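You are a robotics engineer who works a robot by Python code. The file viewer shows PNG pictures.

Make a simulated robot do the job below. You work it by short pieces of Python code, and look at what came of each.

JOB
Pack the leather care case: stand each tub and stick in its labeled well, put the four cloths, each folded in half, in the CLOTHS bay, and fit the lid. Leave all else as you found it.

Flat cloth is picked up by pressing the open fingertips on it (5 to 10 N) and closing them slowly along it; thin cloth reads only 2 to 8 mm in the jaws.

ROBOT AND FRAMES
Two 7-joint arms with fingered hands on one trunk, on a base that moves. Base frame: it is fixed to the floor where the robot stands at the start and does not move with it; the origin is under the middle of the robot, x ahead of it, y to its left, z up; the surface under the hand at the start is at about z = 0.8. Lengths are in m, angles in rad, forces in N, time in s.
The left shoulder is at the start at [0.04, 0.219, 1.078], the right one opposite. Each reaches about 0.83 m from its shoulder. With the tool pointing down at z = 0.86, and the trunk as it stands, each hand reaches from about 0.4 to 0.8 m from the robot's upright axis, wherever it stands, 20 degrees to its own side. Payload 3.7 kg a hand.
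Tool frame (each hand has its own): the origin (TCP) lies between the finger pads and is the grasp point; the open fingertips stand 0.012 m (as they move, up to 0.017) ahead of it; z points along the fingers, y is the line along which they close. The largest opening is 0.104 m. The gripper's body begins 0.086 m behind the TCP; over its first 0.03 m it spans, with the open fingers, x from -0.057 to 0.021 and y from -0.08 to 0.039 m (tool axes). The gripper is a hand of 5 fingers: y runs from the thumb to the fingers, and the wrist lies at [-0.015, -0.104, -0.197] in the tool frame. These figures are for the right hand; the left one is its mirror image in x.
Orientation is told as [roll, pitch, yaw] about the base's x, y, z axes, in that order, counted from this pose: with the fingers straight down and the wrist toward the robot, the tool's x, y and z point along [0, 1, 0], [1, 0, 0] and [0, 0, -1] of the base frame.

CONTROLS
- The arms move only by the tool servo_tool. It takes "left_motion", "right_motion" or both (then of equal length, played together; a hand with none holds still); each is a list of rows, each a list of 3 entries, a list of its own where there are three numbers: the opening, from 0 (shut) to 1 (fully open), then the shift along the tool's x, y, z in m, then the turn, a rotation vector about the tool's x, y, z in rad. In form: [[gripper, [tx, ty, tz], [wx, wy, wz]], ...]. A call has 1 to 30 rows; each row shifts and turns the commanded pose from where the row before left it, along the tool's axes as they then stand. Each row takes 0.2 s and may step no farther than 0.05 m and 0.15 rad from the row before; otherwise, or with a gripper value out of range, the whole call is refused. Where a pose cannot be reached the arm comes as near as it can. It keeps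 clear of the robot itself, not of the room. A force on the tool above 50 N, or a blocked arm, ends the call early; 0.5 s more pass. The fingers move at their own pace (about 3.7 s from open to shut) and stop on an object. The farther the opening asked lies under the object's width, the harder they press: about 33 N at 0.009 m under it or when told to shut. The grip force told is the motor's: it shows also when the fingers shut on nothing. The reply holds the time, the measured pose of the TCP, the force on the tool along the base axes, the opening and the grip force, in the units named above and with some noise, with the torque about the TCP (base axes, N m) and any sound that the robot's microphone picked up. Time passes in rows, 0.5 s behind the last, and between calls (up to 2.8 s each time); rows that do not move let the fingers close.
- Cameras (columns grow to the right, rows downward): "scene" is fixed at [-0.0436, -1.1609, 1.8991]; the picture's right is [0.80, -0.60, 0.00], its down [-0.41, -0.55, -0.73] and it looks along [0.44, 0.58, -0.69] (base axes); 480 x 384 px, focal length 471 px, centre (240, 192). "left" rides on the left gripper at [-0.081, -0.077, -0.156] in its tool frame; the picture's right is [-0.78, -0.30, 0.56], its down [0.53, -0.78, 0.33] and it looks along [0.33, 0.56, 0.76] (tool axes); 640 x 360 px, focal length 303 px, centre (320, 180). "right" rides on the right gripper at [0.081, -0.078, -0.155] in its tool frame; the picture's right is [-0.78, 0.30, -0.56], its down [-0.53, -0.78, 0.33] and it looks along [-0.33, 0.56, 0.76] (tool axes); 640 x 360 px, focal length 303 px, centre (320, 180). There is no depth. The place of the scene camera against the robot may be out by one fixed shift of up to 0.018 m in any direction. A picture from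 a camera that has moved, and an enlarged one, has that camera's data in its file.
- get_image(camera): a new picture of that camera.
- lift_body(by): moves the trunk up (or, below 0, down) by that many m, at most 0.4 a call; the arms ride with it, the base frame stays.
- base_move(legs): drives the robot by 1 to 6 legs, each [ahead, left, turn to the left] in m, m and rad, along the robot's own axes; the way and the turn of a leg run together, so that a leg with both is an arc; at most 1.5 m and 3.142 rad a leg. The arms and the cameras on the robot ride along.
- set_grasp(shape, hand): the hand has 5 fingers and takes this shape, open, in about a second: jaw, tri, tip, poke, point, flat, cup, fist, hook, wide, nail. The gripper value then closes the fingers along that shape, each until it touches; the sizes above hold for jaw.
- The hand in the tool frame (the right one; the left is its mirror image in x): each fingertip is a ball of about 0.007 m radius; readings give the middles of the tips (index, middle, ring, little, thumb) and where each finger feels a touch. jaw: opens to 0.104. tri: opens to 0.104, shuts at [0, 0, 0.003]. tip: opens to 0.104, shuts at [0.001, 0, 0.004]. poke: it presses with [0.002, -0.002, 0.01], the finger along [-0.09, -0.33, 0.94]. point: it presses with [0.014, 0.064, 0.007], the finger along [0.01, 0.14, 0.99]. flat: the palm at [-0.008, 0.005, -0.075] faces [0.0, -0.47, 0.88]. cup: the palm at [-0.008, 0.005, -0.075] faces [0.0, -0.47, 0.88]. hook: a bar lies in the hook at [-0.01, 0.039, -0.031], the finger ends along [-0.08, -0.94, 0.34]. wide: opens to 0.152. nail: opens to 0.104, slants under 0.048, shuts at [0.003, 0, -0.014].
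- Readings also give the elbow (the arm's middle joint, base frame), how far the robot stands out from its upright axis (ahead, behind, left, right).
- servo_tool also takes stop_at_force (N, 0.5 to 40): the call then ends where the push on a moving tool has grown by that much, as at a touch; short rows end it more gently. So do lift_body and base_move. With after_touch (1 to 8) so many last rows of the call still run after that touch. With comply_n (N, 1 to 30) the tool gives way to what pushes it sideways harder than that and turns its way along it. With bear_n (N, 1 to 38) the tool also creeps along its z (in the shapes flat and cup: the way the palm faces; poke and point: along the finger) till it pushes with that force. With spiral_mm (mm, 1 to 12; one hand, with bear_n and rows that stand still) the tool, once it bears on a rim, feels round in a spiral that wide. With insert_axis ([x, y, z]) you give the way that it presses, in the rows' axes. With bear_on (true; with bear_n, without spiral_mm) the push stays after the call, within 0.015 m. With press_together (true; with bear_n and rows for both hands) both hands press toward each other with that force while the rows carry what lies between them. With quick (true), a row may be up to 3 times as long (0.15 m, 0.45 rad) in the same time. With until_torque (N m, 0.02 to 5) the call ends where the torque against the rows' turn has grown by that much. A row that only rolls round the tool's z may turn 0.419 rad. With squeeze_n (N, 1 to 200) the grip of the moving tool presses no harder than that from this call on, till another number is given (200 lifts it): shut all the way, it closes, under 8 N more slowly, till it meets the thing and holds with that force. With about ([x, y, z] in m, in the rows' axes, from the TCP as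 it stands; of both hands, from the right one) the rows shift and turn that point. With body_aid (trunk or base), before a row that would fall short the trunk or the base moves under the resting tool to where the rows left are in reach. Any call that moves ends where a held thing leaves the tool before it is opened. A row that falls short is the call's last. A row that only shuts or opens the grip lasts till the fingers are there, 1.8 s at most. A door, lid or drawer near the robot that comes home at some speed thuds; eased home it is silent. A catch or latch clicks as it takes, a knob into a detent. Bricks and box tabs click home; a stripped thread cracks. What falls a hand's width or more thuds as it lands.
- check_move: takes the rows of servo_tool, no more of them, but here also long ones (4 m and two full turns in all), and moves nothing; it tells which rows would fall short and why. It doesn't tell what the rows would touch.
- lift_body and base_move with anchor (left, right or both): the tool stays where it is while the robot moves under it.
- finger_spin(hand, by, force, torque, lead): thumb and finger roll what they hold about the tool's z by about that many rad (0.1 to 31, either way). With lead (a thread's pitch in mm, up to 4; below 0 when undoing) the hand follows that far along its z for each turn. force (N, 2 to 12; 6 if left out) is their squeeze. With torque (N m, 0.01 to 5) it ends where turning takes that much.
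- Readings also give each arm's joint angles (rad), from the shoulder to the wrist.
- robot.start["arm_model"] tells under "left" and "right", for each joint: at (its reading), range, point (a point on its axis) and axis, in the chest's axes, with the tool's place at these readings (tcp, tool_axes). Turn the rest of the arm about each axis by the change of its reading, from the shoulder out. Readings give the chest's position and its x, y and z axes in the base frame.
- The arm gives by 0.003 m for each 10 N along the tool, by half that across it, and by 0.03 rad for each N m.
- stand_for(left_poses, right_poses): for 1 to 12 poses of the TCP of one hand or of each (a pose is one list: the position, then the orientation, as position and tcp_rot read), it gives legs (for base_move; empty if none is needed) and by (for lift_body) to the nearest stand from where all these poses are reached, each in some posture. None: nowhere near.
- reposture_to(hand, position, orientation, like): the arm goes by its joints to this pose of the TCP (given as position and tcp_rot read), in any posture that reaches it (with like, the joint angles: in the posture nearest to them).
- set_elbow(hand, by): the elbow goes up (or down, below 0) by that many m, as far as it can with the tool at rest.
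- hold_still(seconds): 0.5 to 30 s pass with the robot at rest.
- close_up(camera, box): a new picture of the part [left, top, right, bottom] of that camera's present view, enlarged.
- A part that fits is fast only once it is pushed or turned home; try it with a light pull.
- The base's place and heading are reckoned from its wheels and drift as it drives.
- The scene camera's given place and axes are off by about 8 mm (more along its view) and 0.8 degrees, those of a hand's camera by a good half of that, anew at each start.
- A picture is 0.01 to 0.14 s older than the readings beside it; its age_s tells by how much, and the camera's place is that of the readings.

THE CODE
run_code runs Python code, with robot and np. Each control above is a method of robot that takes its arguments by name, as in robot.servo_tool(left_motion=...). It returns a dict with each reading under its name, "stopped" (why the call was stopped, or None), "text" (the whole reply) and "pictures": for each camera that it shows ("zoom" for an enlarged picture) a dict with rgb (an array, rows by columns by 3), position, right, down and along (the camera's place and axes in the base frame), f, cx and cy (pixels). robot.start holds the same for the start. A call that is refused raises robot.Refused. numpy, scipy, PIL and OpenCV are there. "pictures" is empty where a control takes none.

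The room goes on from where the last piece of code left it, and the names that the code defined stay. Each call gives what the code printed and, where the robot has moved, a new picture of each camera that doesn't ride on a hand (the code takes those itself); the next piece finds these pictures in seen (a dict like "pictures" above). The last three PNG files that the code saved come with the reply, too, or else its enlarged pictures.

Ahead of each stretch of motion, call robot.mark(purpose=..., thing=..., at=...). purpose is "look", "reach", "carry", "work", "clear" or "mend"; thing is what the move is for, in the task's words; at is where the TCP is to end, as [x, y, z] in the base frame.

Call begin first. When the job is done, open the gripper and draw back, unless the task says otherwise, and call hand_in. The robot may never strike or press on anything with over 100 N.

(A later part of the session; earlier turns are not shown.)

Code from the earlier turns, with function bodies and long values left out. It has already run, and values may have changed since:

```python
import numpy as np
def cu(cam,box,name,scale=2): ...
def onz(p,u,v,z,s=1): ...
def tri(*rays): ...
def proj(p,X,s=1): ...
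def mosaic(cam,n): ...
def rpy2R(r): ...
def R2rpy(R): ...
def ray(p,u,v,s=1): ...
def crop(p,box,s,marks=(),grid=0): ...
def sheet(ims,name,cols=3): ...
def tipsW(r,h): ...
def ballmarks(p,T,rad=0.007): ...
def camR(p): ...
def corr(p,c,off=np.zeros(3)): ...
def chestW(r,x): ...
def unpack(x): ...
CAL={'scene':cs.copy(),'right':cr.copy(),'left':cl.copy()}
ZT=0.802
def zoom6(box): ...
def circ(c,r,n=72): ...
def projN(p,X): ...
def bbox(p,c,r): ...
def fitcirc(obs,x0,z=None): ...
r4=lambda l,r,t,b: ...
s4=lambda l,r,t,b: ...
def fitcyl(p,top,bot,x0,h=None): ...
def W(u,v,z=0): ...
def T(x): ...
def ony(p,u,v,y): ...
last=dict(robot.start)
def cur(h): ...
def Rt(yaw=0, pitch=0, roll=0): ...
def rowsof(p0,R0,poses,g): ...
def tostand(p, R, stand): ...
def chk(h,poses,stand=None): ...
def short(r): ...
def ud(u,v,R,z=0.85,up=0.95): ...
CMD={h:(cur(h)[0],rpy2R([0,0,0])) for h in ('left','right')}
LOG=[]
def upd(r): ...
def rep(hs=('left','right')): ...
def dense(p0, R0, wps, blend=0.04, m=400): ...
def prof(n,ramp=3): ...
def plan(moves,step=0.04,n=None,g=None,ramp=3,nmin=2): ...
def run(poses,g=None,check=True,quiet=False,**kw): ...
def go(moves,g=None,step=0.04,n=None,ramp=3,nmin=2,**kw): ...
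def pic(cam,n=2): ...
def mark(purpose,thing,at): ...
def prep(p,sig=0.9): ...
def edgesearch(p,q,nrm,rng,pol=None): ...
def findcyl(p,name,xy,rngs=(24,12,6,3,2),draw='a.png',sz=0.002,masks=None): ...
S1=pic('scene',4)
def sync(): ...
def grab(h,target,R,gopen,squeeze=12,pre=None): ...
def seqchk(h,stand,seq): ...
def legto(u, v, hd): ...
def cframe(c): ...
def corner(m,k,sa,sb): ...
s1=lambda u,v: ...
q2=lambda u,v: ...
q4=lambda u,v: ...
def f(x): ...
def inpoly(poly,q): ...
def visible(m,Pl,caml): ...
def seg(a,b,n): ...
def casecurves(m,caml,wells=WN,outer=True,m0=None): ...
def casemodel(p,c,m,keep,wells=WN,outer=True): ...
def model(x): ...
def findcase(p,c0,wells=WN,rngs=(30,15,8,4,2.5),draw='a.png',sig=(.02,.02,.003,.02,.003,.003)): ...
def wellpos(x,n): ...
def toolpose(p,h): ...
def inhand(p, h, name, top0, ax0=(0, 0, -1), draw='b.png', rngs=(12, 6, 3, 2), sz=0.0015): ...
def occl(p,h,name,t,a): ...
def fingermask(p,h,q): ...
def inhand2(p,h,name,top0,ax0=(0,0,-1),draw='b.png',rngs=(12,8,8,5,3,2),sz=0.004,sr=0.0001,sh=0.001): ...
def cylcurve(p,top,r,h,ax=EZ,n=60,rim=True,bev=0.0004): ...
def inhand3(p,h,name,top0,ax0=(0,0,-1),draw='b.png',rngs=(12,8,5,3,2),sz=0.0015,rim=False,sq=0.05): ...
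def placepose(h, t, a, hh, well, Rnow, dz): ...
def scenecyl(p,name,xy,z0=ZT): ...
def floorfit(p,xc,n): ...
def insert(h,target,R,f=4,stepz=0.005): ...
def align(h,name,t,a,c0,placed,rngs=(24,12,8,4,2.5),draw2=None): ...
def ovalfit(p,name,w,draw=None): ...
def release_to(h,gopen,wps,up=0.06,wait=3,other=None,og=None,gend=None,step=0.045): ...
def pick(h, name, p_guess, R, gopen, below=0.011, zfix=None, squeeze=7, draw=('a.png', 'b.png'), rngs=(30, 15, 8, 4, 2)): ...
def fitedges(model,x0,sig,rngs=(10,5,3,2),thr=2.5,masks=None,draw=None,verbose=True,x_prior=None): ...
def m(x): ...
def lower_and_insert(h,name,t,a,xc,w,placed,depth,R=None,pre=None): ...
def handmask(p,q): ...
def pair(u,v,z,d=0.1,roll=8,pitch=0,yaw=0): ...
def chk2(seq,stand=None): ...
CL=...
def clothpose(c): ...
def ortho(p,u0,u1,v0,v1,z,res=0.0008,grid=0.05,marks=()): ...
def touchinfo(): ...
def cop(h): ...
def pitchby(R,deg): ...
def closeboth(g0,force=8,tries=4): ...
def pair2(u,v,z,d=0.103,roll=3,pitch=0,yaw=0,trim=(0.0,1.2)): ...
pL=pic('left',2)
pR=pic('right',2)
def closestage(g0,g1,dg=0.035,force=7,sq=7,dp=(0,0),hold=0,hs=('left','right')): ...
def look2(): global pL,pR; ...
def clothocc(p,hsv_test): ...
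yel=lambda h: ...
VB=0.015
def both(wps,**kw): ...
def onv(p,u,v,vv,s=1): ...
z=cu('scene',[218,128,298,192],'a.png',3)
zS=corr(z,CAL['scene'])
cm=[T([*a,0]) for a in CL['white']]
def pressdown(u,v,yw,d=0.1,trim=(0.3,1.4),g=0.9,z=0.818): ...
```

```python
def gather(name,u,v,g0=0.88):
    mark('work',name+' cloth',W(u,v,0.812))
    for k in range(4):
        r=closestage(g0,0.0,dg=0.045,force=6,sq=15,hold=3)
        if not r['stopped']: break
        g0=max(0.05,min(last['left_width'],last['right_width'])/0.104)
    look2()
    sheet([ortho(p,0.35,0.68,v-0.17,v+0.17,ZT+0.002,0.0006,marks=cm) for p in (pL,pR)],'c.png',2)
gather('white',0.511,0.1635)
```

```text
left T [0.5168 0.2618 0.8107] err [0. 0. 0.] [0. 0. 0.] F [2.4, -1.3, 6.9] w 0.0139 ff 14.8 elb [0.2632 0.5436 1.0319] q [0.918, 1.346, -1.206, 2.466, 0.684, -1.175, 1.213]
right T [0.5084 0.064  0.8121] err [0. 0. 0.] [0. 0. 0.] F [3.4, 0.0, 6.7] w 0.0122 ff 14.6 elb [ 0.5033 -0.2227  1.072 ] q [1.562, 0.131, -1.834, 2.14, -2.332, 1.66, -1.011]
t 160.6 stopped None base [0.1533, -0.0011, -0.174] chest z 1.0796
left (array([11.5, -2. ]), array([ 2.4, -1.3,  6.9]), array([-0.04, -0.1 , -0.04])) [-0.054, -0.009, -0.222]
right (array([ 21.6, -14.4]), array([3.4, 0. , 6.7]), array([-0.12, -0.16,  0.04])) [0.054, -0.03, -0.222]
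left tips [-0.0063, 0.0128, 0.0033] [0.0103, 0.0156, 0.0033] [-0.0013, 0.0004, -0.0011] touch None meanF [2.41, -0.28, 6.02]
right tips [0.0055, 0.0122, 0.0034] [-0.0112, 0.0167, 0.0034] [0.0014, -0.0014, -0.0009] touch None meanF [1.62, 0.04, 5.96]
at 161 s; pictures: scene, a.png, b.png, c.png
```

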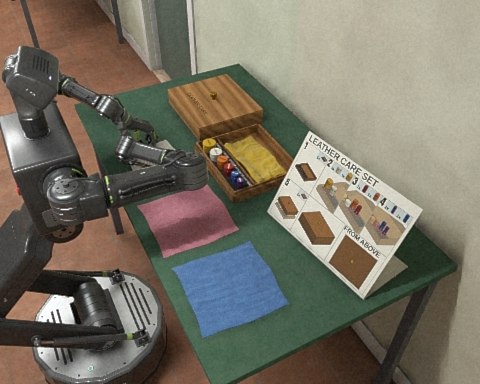

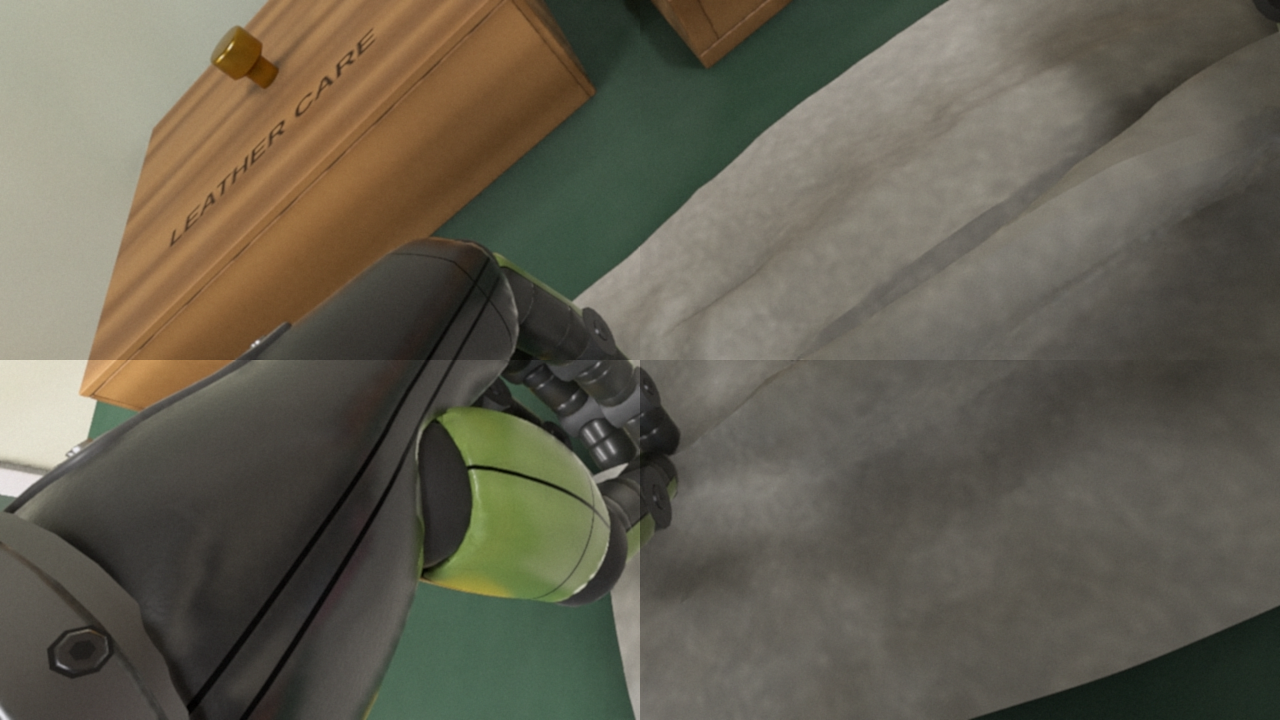

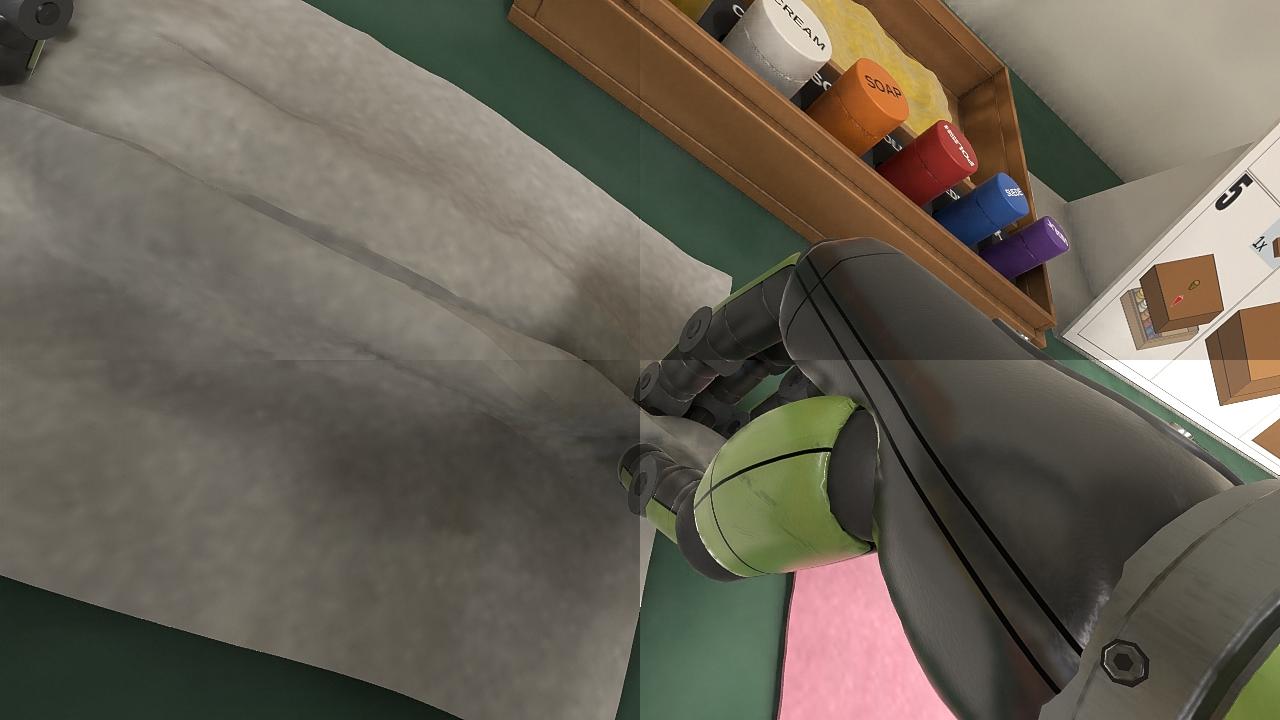

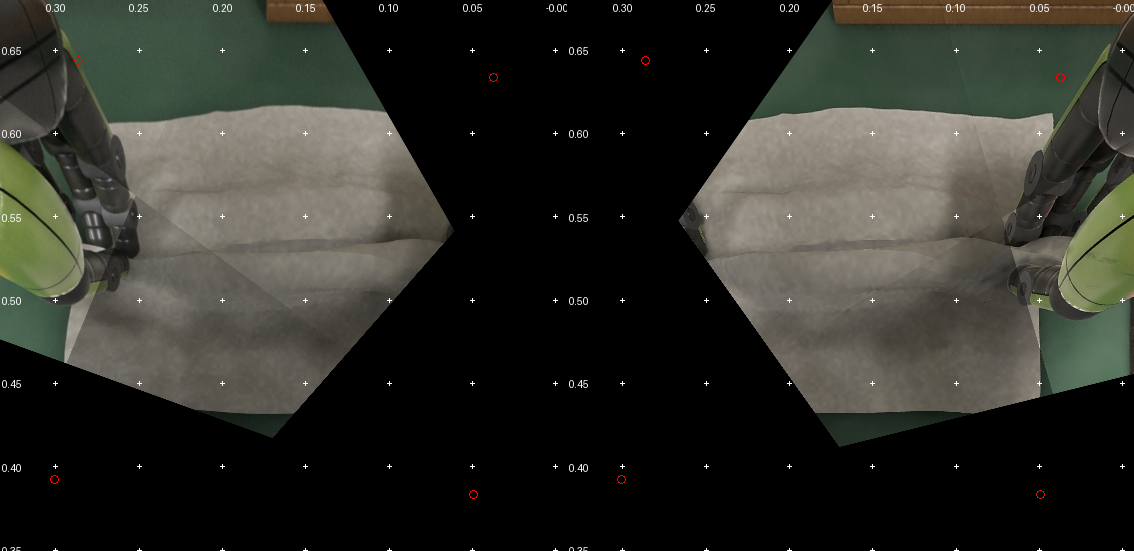

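```python
rep()
look2()
```

```text
left T [0.5168 0.2618 0.8107] err [0. 0. 0.] [0. 0. 0.] F [2.4, -1.3, 6.9] w 0.0139 ff 14.8 elb [0.2632 0.5436 1.0319] q [0.918, 1.346, -1.206, 2.466, 0.684, -1.175, 1.213]
right T [0.5084 0.064  0.8121] err [0. 0. 0.] [0. 0. 0.] F [3.4, 0.0, 6.7] w 0.0122 ff 14.6 elb [ 0.5033 -0.2227  1.072 ] q [1.562, 0.131, -1.834, 2.14, -2.332, 1.66, -1.011]
t 160.6 stopped None base [0.1533, -0.0011, -0.174] chest z 1.0796
at 161 s; pictures: a.png, b.png
```

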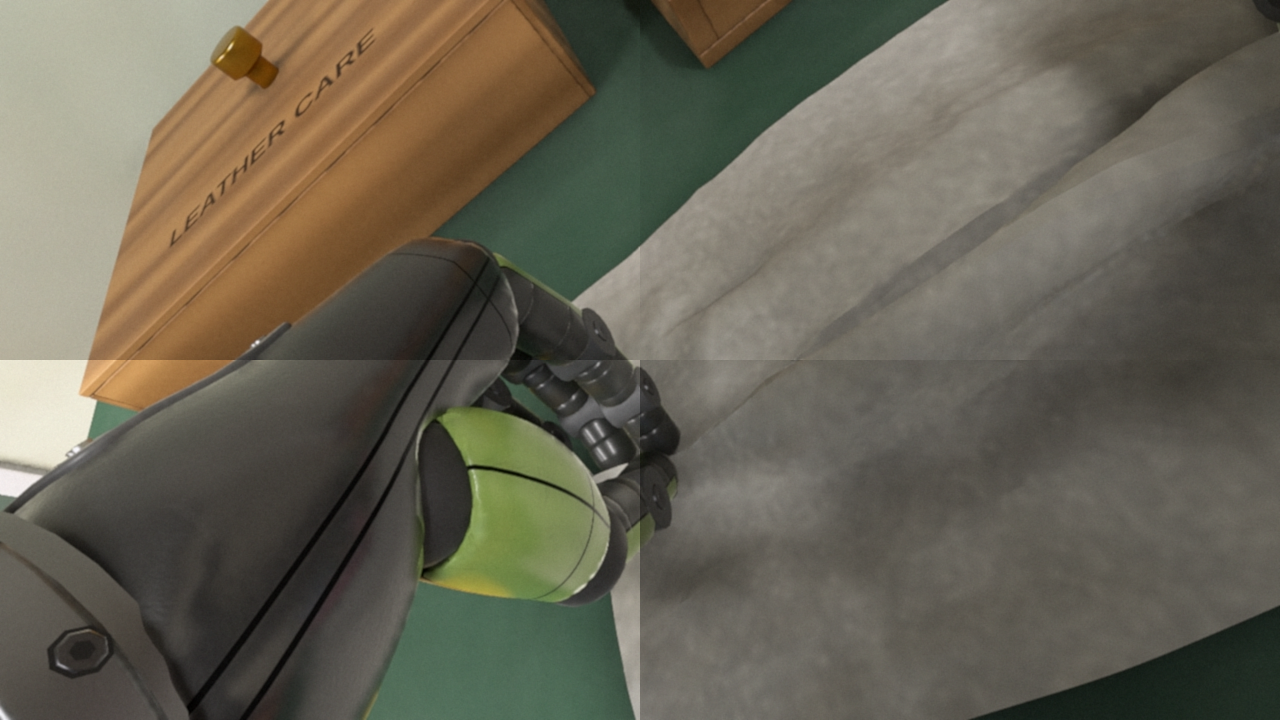

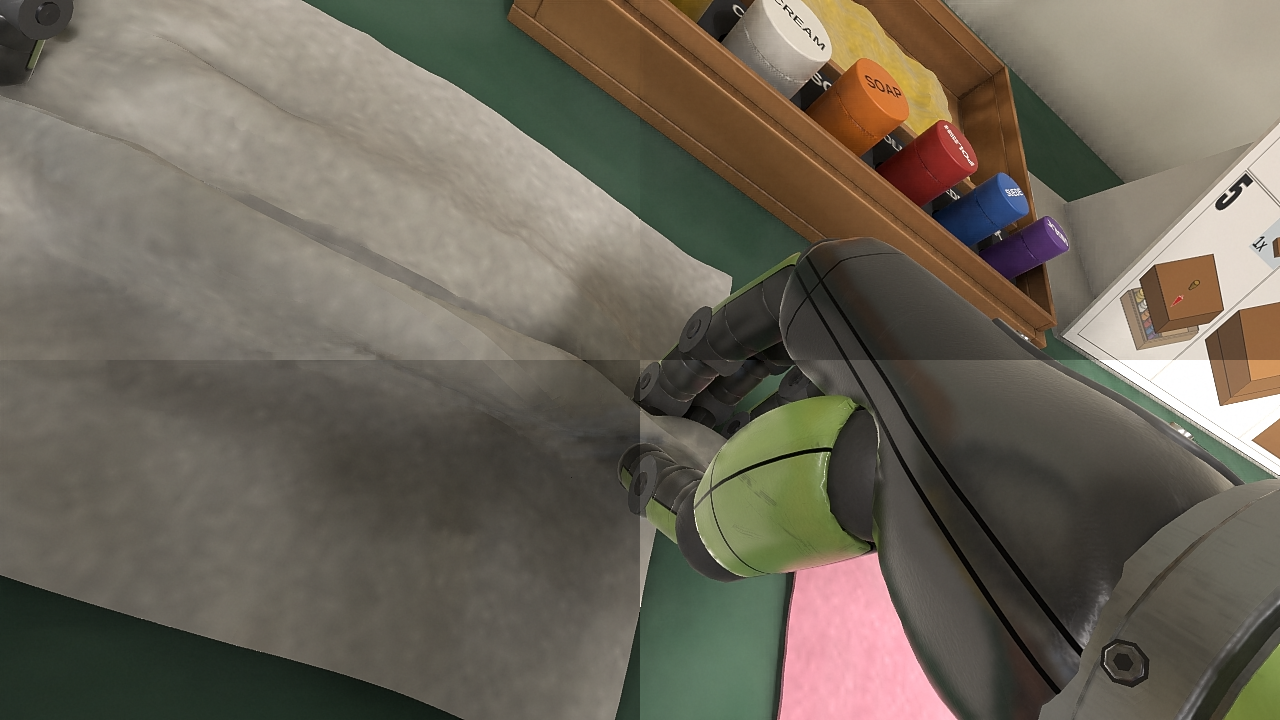

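```python
a=cu('left',[270,180,380,280],'a.png',1)
b=cu('right',[270,170,380,270],'b.png',1)
touchinfo()
print(last['text'][:2500])
```

```text
left tips [-0.0063, 0.0128, 0.0033] [0.0103, 0.0156, 0.0033] [-0.0013, 0.0004, -0.0011] touch None meanF [2.41, -0.28, 6.02]
right tips [0.0055, 0.0122, 0.0034] [-0.0112, 0.0167, 0.0034] [0.0014, -0.0014, -0.0009] touch None meanF [1.62, 0.04, 5.96]
clock: 0.0
left_position: [0.5107, 0.161, 0.994]
left_tcp_rot: [0.004, 0.002, -0.007]
left_force: [0.0, 0.0, 0.0]
left_torque: [0.0, 0.0, 0.0]
left_width: 0.1037
left_finger_force: 0.1
left_shape: jaw
left_fingertips: [[-0.006, 0.0577, 0.0027], [0.0114, 0.0586, 0.0034], [0.0274, 0.0611, -0.0001], [0.0425, 0.0569, -0.019], [-0.0001, -0.0584, 0.0023]]
left_joint angles: [1.48, 0.717, -1.059, 1.915, 1.059, -1.717, 1.009]
left_elbow: [0.29, 0.4148, 1.0651]
right_position: [0.5004, -0.2673, 1.0354]
right_tcp_rot: [0.003, 0.001, 0.007]
right_force: [0.0, 0.0, 0.0]
right_torque: [0.0, 0.0, 0.0]
right_width: 0.1037
right_finger_force: 0.2
right_shape: jaw
right_fingertips: [[0.0054, 0.0584, 0.0035], [-0.0105, 0.0589, 0.0036], [-0.0283, 0.0586, 0.0], [-0.0435, 0.0573, -0.0188], [0.0002, -0.0588, 0.0024]]
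right_joint angles: [1.398, 0.915, -0.787, 1.881, -1.991, 1.772, -2.414]
right_elbow: [0.2441, -0.462, 1.056]
trunk travel left (down, up): [-0.315, 0.157]
robot x, y, heading: [-0.0007, -0.003, 0.0]
stands out: [0.59, 0.39, 0.49, 0.54]
chest position: [0.002, -0.0006, 1.0772]
chest axes: [[1.0, 0.0, -0.002], [0.0, 1.0, 0.0004], [0.002, -0.0004, 1.0]]
at 161 s; pictures: a.png, b.png
```

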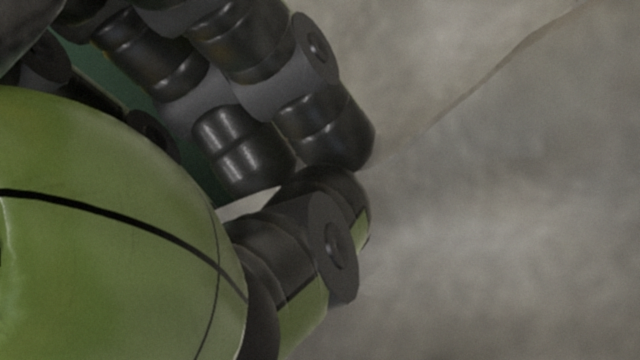

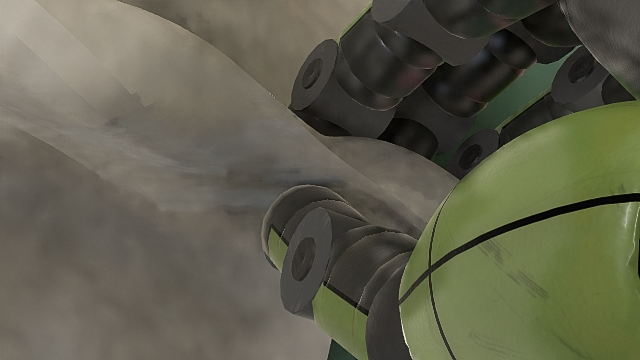

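```python
mark('carry','white cloth',W(0.835,VB,0.868))
sync()
r=go({h:[(CMD[h][0]+W(0.006,0,0.028),CMD[h][1])] for h in ('left','right')},g={'left':0,'right':0},step=0.008,ramp=2,squeeze_n=20)
touchinfo()
look2()
```

```text
left T [0.5216 0.2623 0.8365] err [-1.1  0.7 -2.2] [0.002 0.009 0.001] F [0.1, -0.2, 0.0] w 0.0068 ff 19.8 elb [0.2674 0.5433 1.037 ] q [0.984, 1.342, -1.152, 2.468, 0.808, -1.232, 1.168]
right T [0.5121 0.0637 0.8372] err [-2.3  0.1 -2.9] [ 0.002  0.009 -0.   ] F [-0.2, 0.7, 0.0] w 0.0085 ff 20.3 elb [ 0.502  -0.2278  1.0876] q [1.609, 0.148, -1.775, 2.147, -2.258, 1.665, -1.045]
t 162.5 stopped None base [0.1532, -0.0011, -0.174] chest z 1.0795
left tips [-0.0062, 0.0098, 0.0032] [0.0112, 0.0102, 0.0025] [0.0005, 0.006, -0.0029] touch None meanF None
right tips [0.0072, 0.0123, 0.0041] [-0.0108, 0.0139, 0.0034] [0.0005, -0.0006, 0.0003] touch None meanF None
at 162 s; pictures: scene, a.png, b.png
```

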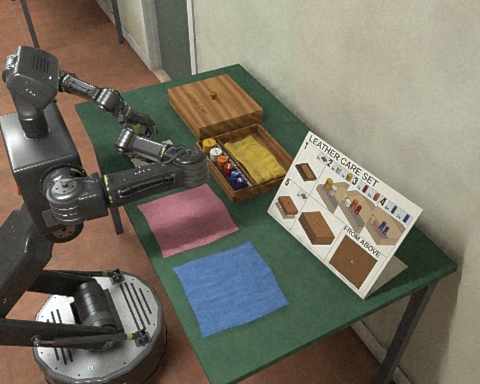

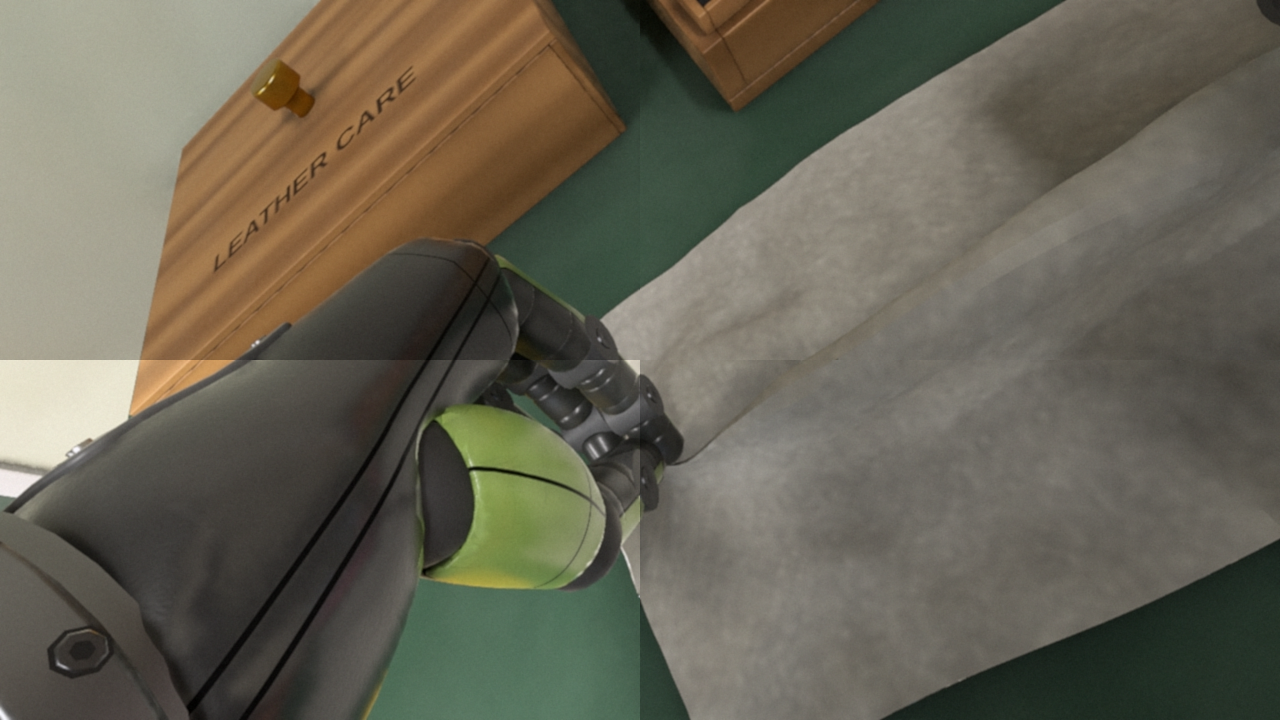

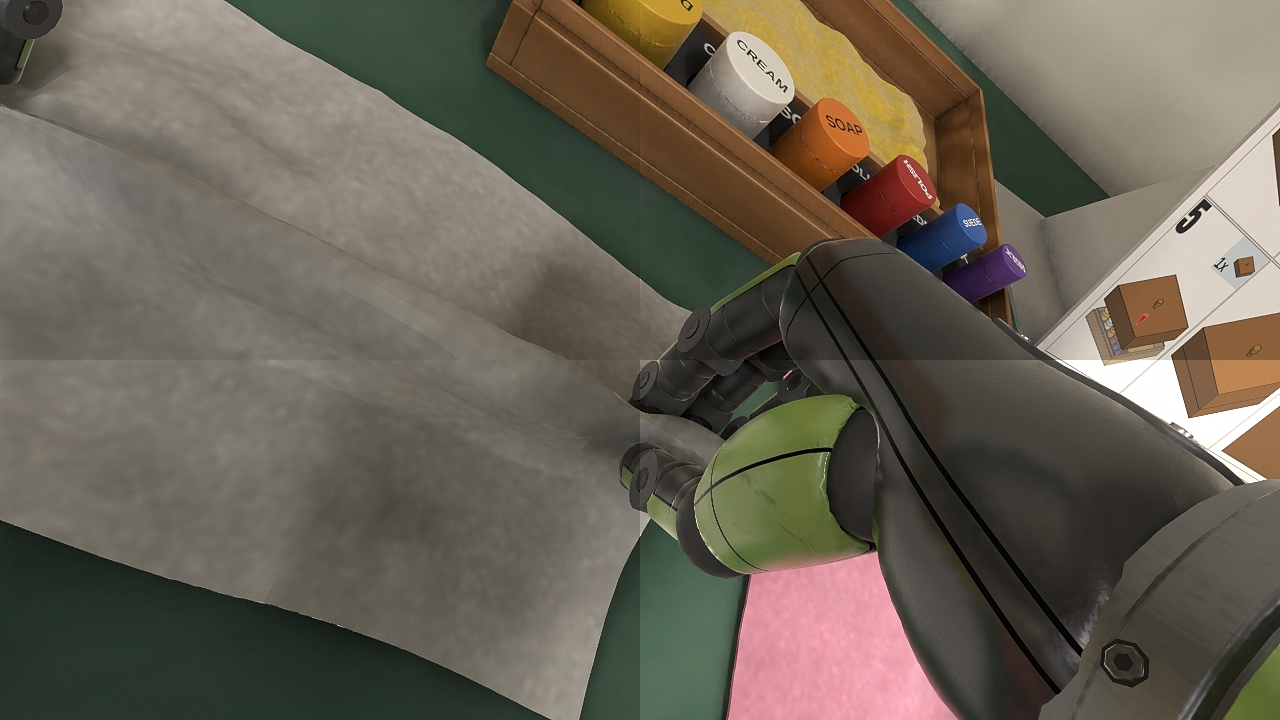

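```python
a=cu('left',[280,180,390,290],'a.png',1)
b=cu('right',[0,0,120,90],'b.png',1)
print(cm)
sheet([ortho(p,0.35,0.68,0.163-0.19,0.163+0.19,ZT+0.002,0.0006,marks=cm) for p in (pL,pR)],'c.png',2)
```

```text
[array([0.3924, 0.3009, 0.    ]), array([0.3833, 0.0494, 0.    ]), array([0.6337, 0.0375, 0.    ]), array([0.6435, 0.2864, 0.    ])]
at 162 s; pictures: a.png, b.png, c.png
```

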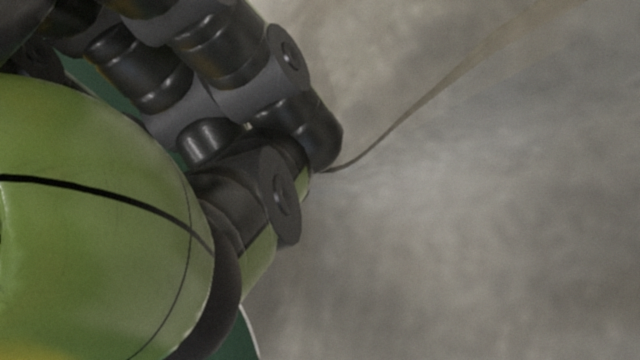

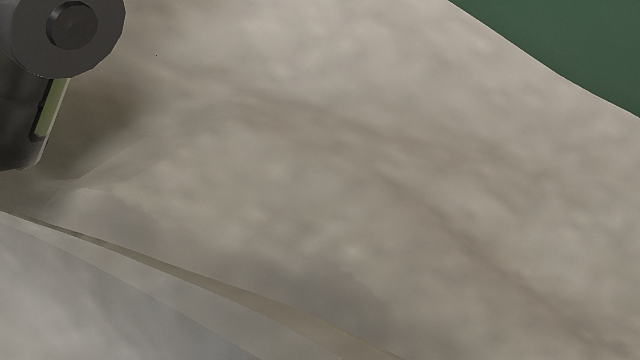

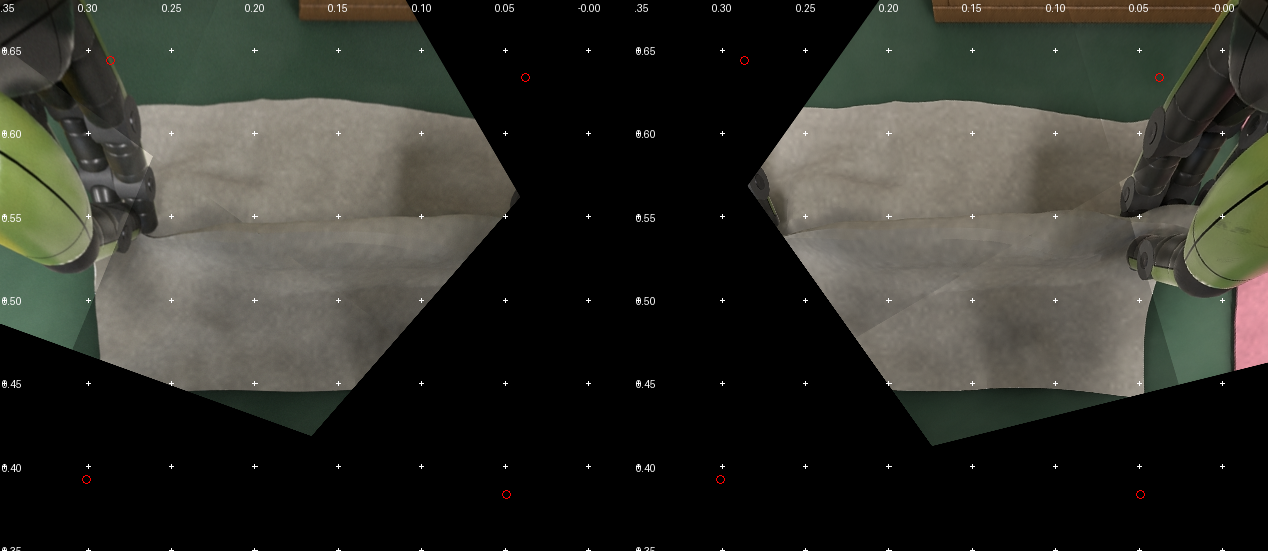

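```python
for r in LOG[-28:]:
    if 'left_fingertips' in r:
        l=r['left_fingertips'];q=r['right_fingertips']
        print(r['clock'],T(r['left_position']).round(3),r['left_width'],r['left_finger_force'],np.round(np.array([l[0],l[1],l[4]])*1e3).astype(int).tolist(),'|',r['right_width'],np.round(np.array([q[0],q[1],q[4]])*1e3).astype(int).tolist())
print([k for k in LOG[-1].keys()])
print(LOG[-1]['text'][:3000])
```

```text
93.2 [0.75  0.2   0.948] 0.0432 0.0 [[-9, 29, 4], [10, 29, 4], [-1, -30, 3]] | 0.0133 [[11, 13, 4], [-9, 13, 4], [0, -15, 4]]
96.4 [0.639 0.154 0.915] 0.0418 0.1 [[-10, 28, 4], [10, 28, 4], [0, -29, 2]] | 0.0405 [[8, 27, 4], [-9, 27, 5], [0, -29, 4]]
98.8 [0.515 0.569 0.915] 0.0418 0.1 [[-10, 28, 4], [10, 28, 4], [0, -29, 2]] | 0.0405 [[8, 27, 4], [-9, 27, 5], [0, -29, 4]]
100.5 [0.513 0.561 0.821] 0.0418 0.1 [[-10, 28, 4], [10, 28, 4], [0, -29, 2]] | 0.0405 [[8, 27, 4], [-9, 27, 5], [0, -29, 4]]
102.2 [0.514 0.561 0.812] 0.0422 0.0 [[-10, 28, 4], [9, 28, 3], [0, -29, 2]] | 0.0425 [[8, 27, 4], [-9, 27, 5], [-1, -29, 3]]
102.9 [0.514 0.561 0.812] 0.0425 0.1 [[-10, 28, 4], [9, 28, 3], [0, -29, 2]] | 0.0405 [[8, 27, 4], [-9, 27, 5], [-1, -28, 3]]
104.5 [0.514 0.56  0.812] 0.0343 0.0 [[-9, 25, 4], [9, 23, 3], [0, -28, 3]] | 0.0337 [[9, 24, 4], [-7, 23, 3], [0, -23, 3]]
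105.7 [0.515 0.56  0.812] 0.017 25.0 [[-7, 9, 1], [9, 6, -1], [-2, 2, -5]] | 0.0258 [[9, 22, 4], [-8, 16, 2], [1, -17, 2]]
107.7 [0.517 0.56  0.811] 0.0065 8.4 [[-8, 9, 3], [9, 7, 2], [-1, -2, 0]] | 0.0054 [[8, 6, 2], [-9, 5, -1], [1, 0, -1]]
109.8 [0.519 0.559 0.811] 0.0 24.8 [[-10, 2, 3], [9, 2, 2], [-1, 1, 3]] | 0.0 [[9, 1, 3], [-9, 0, 3], [0, 0, 3]]
111.1 [0.518 0.559 0.832] 0.0 7.4 [[-8, 4, 4], [9, 2, 3], [0, -4, 3]] | 0.0 [[10, 4, 4], [-9, 3, 3], [0, -3, 2]]
112.3 [0.518 0.559 0.832] 0.0986 0.0 [[-8, 55, 4], [11, 56, 5], [0, -56, 3]] | 0.0 [[10, 4, 4], [-10, 2, 3], [1, -3, 2]]
113.2 [0.518 0.559 0.832] 0.101 0.1 [[-6, 56, 4], [11, 58, 4], [0, -60, 2]] | 0.0983 [[8, 57, 4], [-12, 58, 5], [0, -56, 3]]
114.4 [0.503 0.565 0.819] 0.0969 0.0 [[-6, 56, 4], [12, 57, 4], [-1, -57, 2]] | 0.0938 [[6, 56, 3], [-11, 57, 4], [0, -57, 2]]
116.3 [0.504 0.564 0.811] 0.0986 0.1 [[-6, 56, 4], [12, 57, 4], [0, -57, 2]] | 0.0904 [[6, 56, 3], [-11, 57, 4], [0, -57, 2]]
119.8 [0.502 0.565 0.811] 0.0942 7.3 [[-6, 51, 7], [11, 57, 4], [0, -50, 4]] | 0.0881 [[6, 46, 6], [-11, 53, 5], [1, -48, 2]]
121.5 [0.505 0.565 0.811] 0.0411 2.3 [[-6, 26, 3], [11, 34, 4], [0, -20, 2]] | 0.0418 [[6, 27, 3], [-11, 33, 2], [0, -19, 1]]
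124.8 [0.505 0.565 0.811] 0.0122 15.5 [[-7, 13, 3], [11, 15, 3], [-1, -2, 0]] | 0.0139 [[6, 12, 3], [-11, 16, 3], [1, -1, -1]]
127.8 [0.56  0.541 0.983] 0.0058 20.2 [[-6, 12, 4], [11, 10, 3], [-2, -2, 0]] | 0.0065 [[6, 12, 5], [-11, 13, 3], [0, 1, -1]]
130.6 [0.569 0.223 0.982] 0.0058 20.1 [[-6, 12, 4], [11, 10, 3], [-2, -2, 0]] | 0.0065 [[6, 12, 5], [-11, 13, 3], [0, 1, -1]]
134.1 [0.854 0.116 0.945] 0.0037 19.8 [[-5, 12, 5], [11, 10, 3], [-2, -2, 0]] | 0.0054 [[5, 14, 6], [-11, 13, 3], [0, 1, 0]]
139.2 [0.835 0.116 0.858] 0.0037 20.1 [[-5, 12, 5], [11, 10, 3], [-2, -2, 0]] | 0.0054 [[5, 14, 6], [-11, 13, 3], [0, 1, 0]]
143.3 [0.76  0.121 0.931] 0.0316 0.0 [[-6, 24, 4], [10, 25, 4], [0, -25, 4]] | 0.035 [[5, 23, 4], [-11, 24, 4], [0, -25, 3]]
146.8 [0.513 0.27  0.886] 0.0952 0.1 [[-6, 54, 4], [11, 54, 4], [0, -55, 4]] | 0.0955 [[5, 54, 5], [-12, 53, 4], [0, -55, 2]]
148.0 [0.516 0.263 0.818] 0.0952 0.1 [[-6, 54, 4], [11, 54, 4], [0, -55, 4]] | 0.0955 [[5, 54, 5], [-12, 53, 4], [0, -55, 2]]
149.7 [0.516 0.263 0.811] 0.0932 0.0 [[-6, 54, 4], [11, 54, 2], [0, -54, 3]] | 0.0915 [[5, 51, 5], [-11, 52, 4], [-1, -51, 3]]
160.6 [0.517 0.262 0.811] 0.0139 14.8 [[-6, 13, 3], [10, 16, 3], [-1, 0, -1]] | 0.0122 [[6, 12, 3], [-11, 17, 3], [1, -1, -1]]
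162.5 [0.522 0.262 0.836] 0.0068 19.8 [[-6, 10, 3], [11, 10, 2], [0, 6, -3]] | 0.0085 [[7, 12, 4], [-11, 14, 3], [0, -1, 0]]
['stopped', 'text', 'clock', 'left_position', 'left_tcp_rot', 'left_force', 'left_torque', 'left_width', 'left_finger_force', 'left_shape', 'left_fingertips', 'left_joint angles', 'left_elbow', 'right_position', 'right_tcp_rot', 'right_force', 'right_torque', 'right_width', 'right_finger_force', 'right_shape', 'right_fingertips', 'right_joint angles', 'right_elbow', "left joints allow a turn about the tool's z of", "right joints allow a turn about the tool's z of", 'trunk travel left (down, up)', 'robot x, y, heading', 'stands out', 'chest position', 'chest axes']
clock: 162.5
left_position: [0.5586, 0.1697, 0.8365]
left_tcp_rot: [-0.054, 0.0, -0.221]
left_force: [0.1, -0.2, 0.0]
left_torque: [-0.03, 0.02, -0.03]
left_width: 0.0068
left_finger_force: 19.8
left_shape: jaw
left_fingertips: [[-0.0062, 0.0098, 0.0032], [0.0112, 0.0102, 0.0025], [0.0272, 0.0084, -0.0003], [0.0419, 0.0103, -0.0119], [0.0005, 0.006, -0.0029]]
left_joint angles: [0.984, 1.342, -1.152, 2.468, 0.808, -1.232, 1.168]
left_elbow: [0.356, 0.4899, 1.037]
right_position: [0.5155, -0.0244, 0.8372]
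right_tcp_rot: [0.054, -0.021, -0.222]
right_force: [-0.2, 0.7, 0.0]
right_torque: [-0.04, -0.02, -0.03]
right_width: 0.0085
right_finger_force: 20.3
right_shape: jaw
right_fingertips: [[0.0072, 0.0123, 0.0041], [-0.0108, 0.0139, 0.0034], [-0.0276, 0.0079, 0.0001], [-0.0414, 0.0105, -0.0115], [0.0005, -0.0006, 0.0003]]
right_joint angles: [1.609, 0.148, -1.775, 2.147, -2.258, 1.665, -1.045]
right_elbow: [0.4559, -0.3099, 1.0876]
left joints allow a turn about the tool's z of: [4.189, -1.745]
right joints allow a turn about the tool's z of: [4.538, -1.396]
trunk travel left (down, up): [-0.316, 0.155]
robot x, y, heading: [0.1532, -0.0011, -0.174]
stands out: [0.43, 0.39, 0.59, 0.32]
chest position: [0.1492, -0.0037, 1.0795]
chest axes: [[0.9848, -0.1734, -0.001], [0.1734, 0.9848, -0.0017], [0.0013, 0.0014, 1.0]]
at 162 s; pictures: none, as the robot has not moved
```

```python
pL0,pR0=pL,pR
v=0.163
tg=pair2(0.54,v,0.905,0.0975,yaw=-1.5)
r=go({h:[tg[h]] for h in tg},g={'left':0,'right':0},step=0.015,ramp=3,squeeze_n=20)
touchinfo()
look2()
```

```text
left T [0.5416 0.2602 0.9021] err [-1.  -0.1 -2.9] [0.004 0.01  0.003] F [0.4, 0.1, -0.3] w 0.0044 ff 20.2 elb [0.2951 0.536  1.045 ] q [1.159, 1.264, -1.025, 2.41, 1.059, -1.422, 1.103]
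right T [0.5359 0.0656 0.9025] err [-1.6  0.3 -2.5] [0.004 0.011 0.003] F [-0.6, 0.3, -0.2] w 0.0085 ff 20.2 elb [ 0.4976 -0.2428  1.1272] q [1.724, 0.197, -1.635, 2.091, -2.089, 1.644, -1.211]
t 164.4 stopped None base [0.1532, -0.0011, -0.174] chest z 1.0795
left tips [-0.007, 0.0081, 0.0036] [0.0112, 0.0102, 0.0025] [0.0011, 0.0063, -0.0024] touch None meanF None
right tips [0.0072, 0.0123, 0.0041] [-0.0108, 0.0139, 0.0034] [0.0005, -0.0006, 0.0003] touch None meanF None
at 165 s; pictures: scene, a.png, b.png
```

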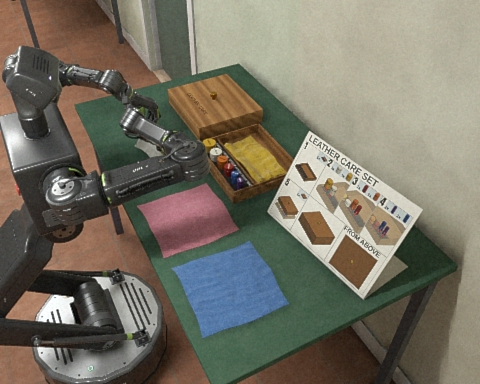

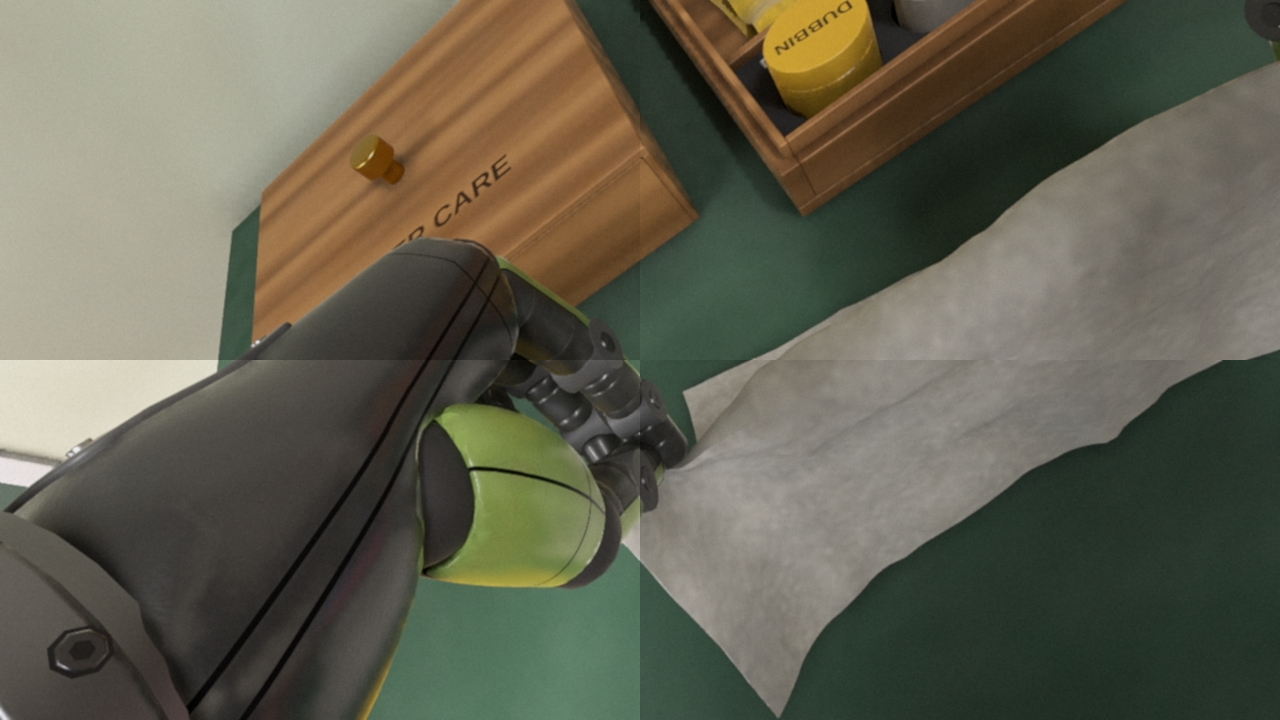

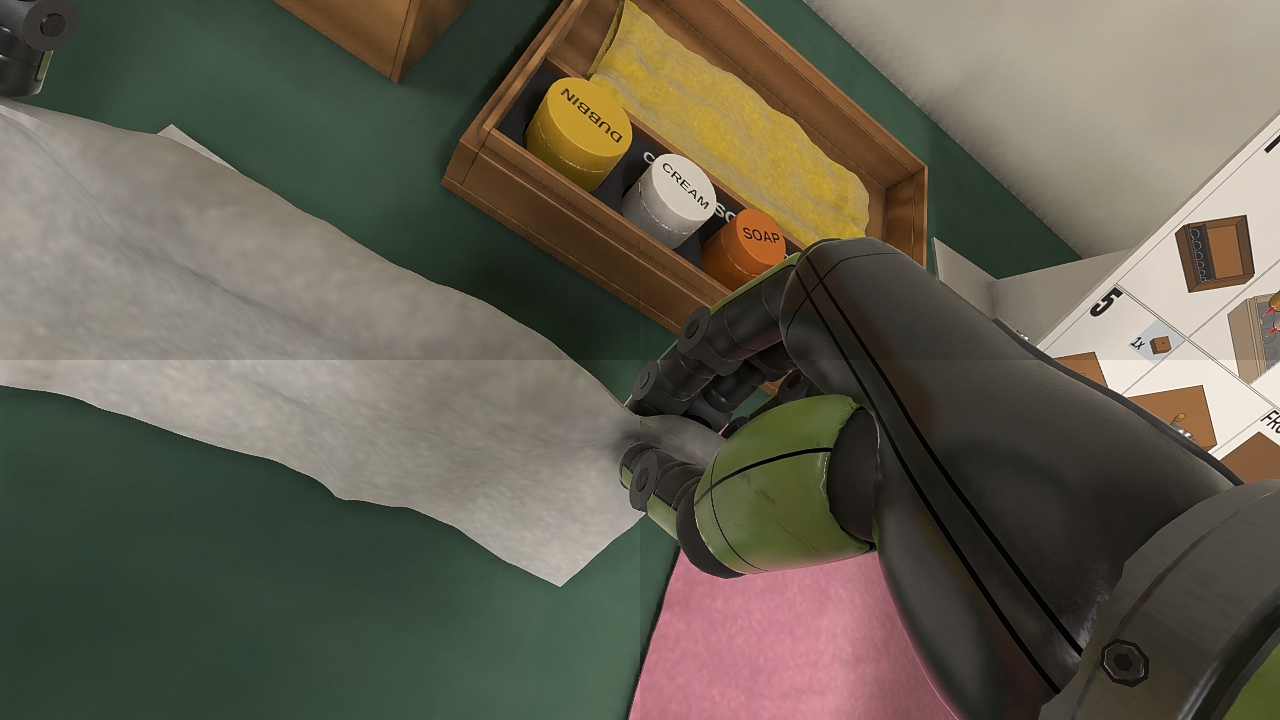

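```python
d=0.0972
seq=[pair2(.575,0.135,.99,d,3,3),pair2(.72,VB+0.025,1.005,d,3,18),pair2(.84,VB-0.002,0.995,d,3,29),pair2(.862,VB-0.002,.962,d,3,31)]
print(chk2(seq))
r=both(seq,g={'left':0,'right':0},step=0.028,ramp=4)
touchinfo()
look2()
```

```text
ok
left T [0.8611 0.1093 0.963 ] err [-1.1 -0.8  1. ] [ 0.    -0.001 -0.005] F [-0.2, -0.8, -0.2] w 0.0041 ff 20.3 elb [0.4789 0.3528 1.0208] q [1.347, 0.428, -1.218, 1.41, 0.356, -1.044, 1.094]
right T [ 0.8622 -0.0853  0.9631] err [ 0.  -1.1  1.1] [ 0.     0.002 -0.   ] F [0.0, 0.8, -0.3] w 0.0078 ff 19.7 elb [ 0.4744 -0.3321  1.0939] q [1.627, 0.49, -1.67, 1.424, -2.672, 0.904, -1.733]
t 170.1 stopped None base [0.1532, -0.0011, -0.174] chest z 1.0792
left tips [-0.0056, 0.0082, 0.0038] [0.0113, 0.0086, 0.0012] [0.0011, 0.0063, -0.0024] touch None meanF None
right tips [0.0072, 0.0123, 0.0041] [-0.0116, 0.0119, 0.0037] [0.0006, 0.0, 0.0003] touch None meanF None
at 171 s; pictures: scene, a.png, b.png
```

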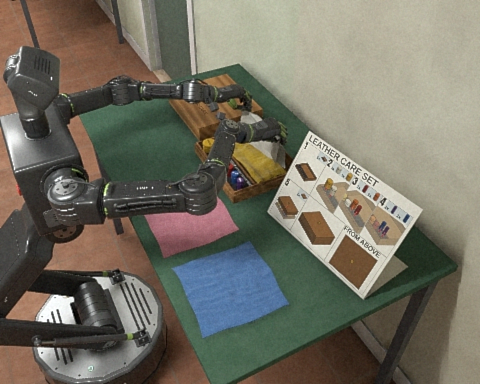

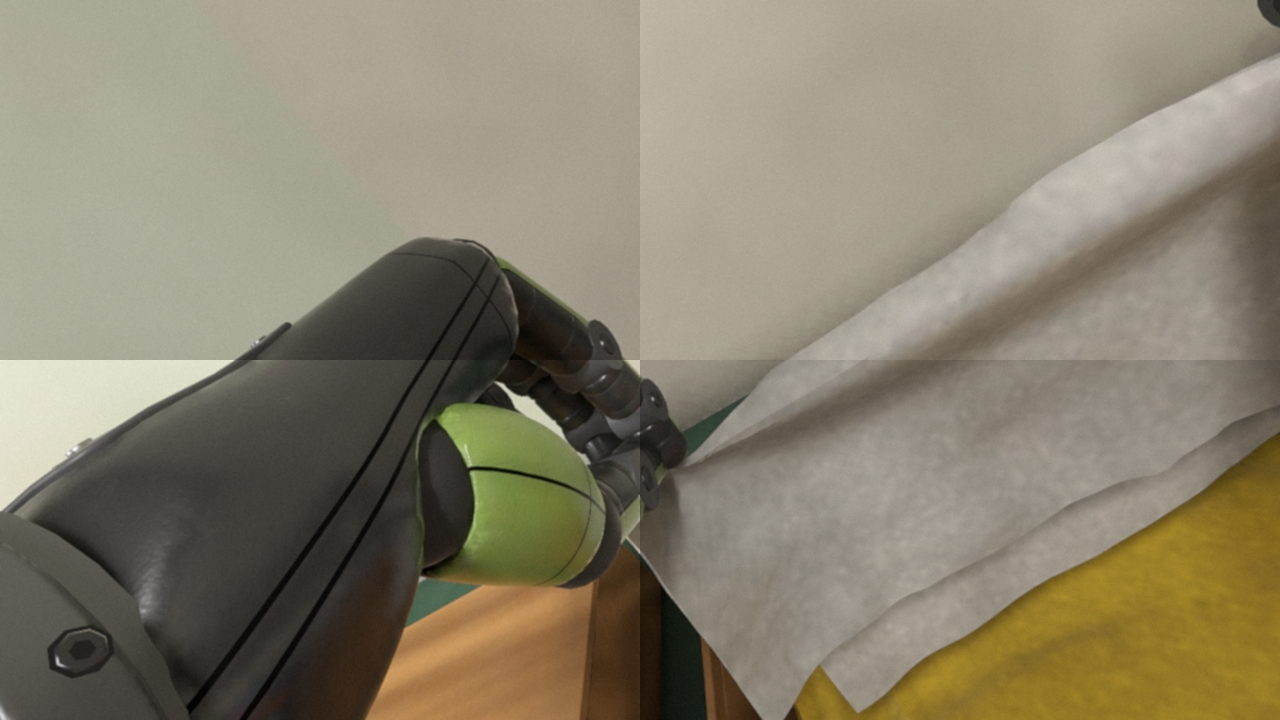

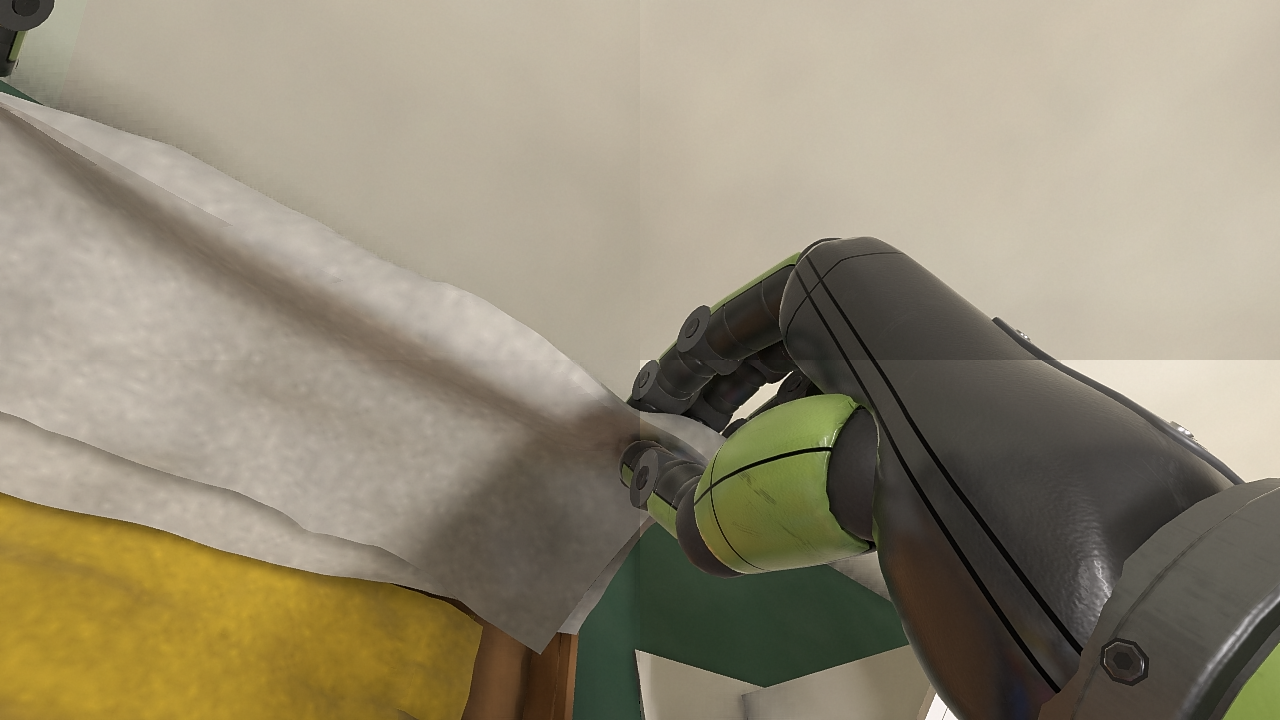

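```python
z=cu('scene',[205,95,305,175],'c.png',2)
zs=corr(z,CAL['scene'])
print(z['rgb'].shape)
for nm,p,px in [('far L corner',pL,(858,712)),('near L kink',pL,(818,665)),('near R corner',pR,(541,652)),('far hem mid L',pL,(1100,548)),('near hem mid L',pL,(1100,490)),('far hem mid R',pR,(200,540)),('near hem mid R',pR,(200,485))]:
    print(nm,[T(onz(p,*px,zz)).round(3).tolist() for zz in (0.83,0.845,0.86,0.875)])
```

```text
(384, 480, 3)
far L corner [[0.858, 0.109, 0.83], [0.849, 0.105, 0.845], [0.84, 0.1, 0.86], [0.831, 0.096, 0.875]]
near L kink [[0.882, 0.12, 0.83], [0.871, 0.115, 0.845], [0.861, 0.11, 0.86], [0.85, 0.104, 0.875]]
near R corner [[0.896, -0.126, 0.83], [0.884, -0.118, 0.845], [0.872, -0.11, 0.86], [0.859, -0.103, 0.875]]
far hem mid L [[0.882, 0.004, 0.83], [0.871, 0.007, 0.845], [0.861, 0.009, 0.86], [0.85, 0.012, 0.875]]
near hem mid L [[0.904, -0.01, 0.83], [0.892, -0.006, 0.845], [0.88, -0.003, 0.86], [0.868, 0.0, 0.875]]
far hem mid R [[0.882, 0.02, 0.83], [0.871, 0.018, 0.845], [0.86, 0.016, 0.86], [0.848, 0.014, 0.875]]
near hem mid R [[0.904, 0.033, 0.83], [0.891, 0.03, 0.845], [0.879, 0.027, 0.86], [0.866, 0.024, 0.875]]
at 171 s; pictures: c.png
```

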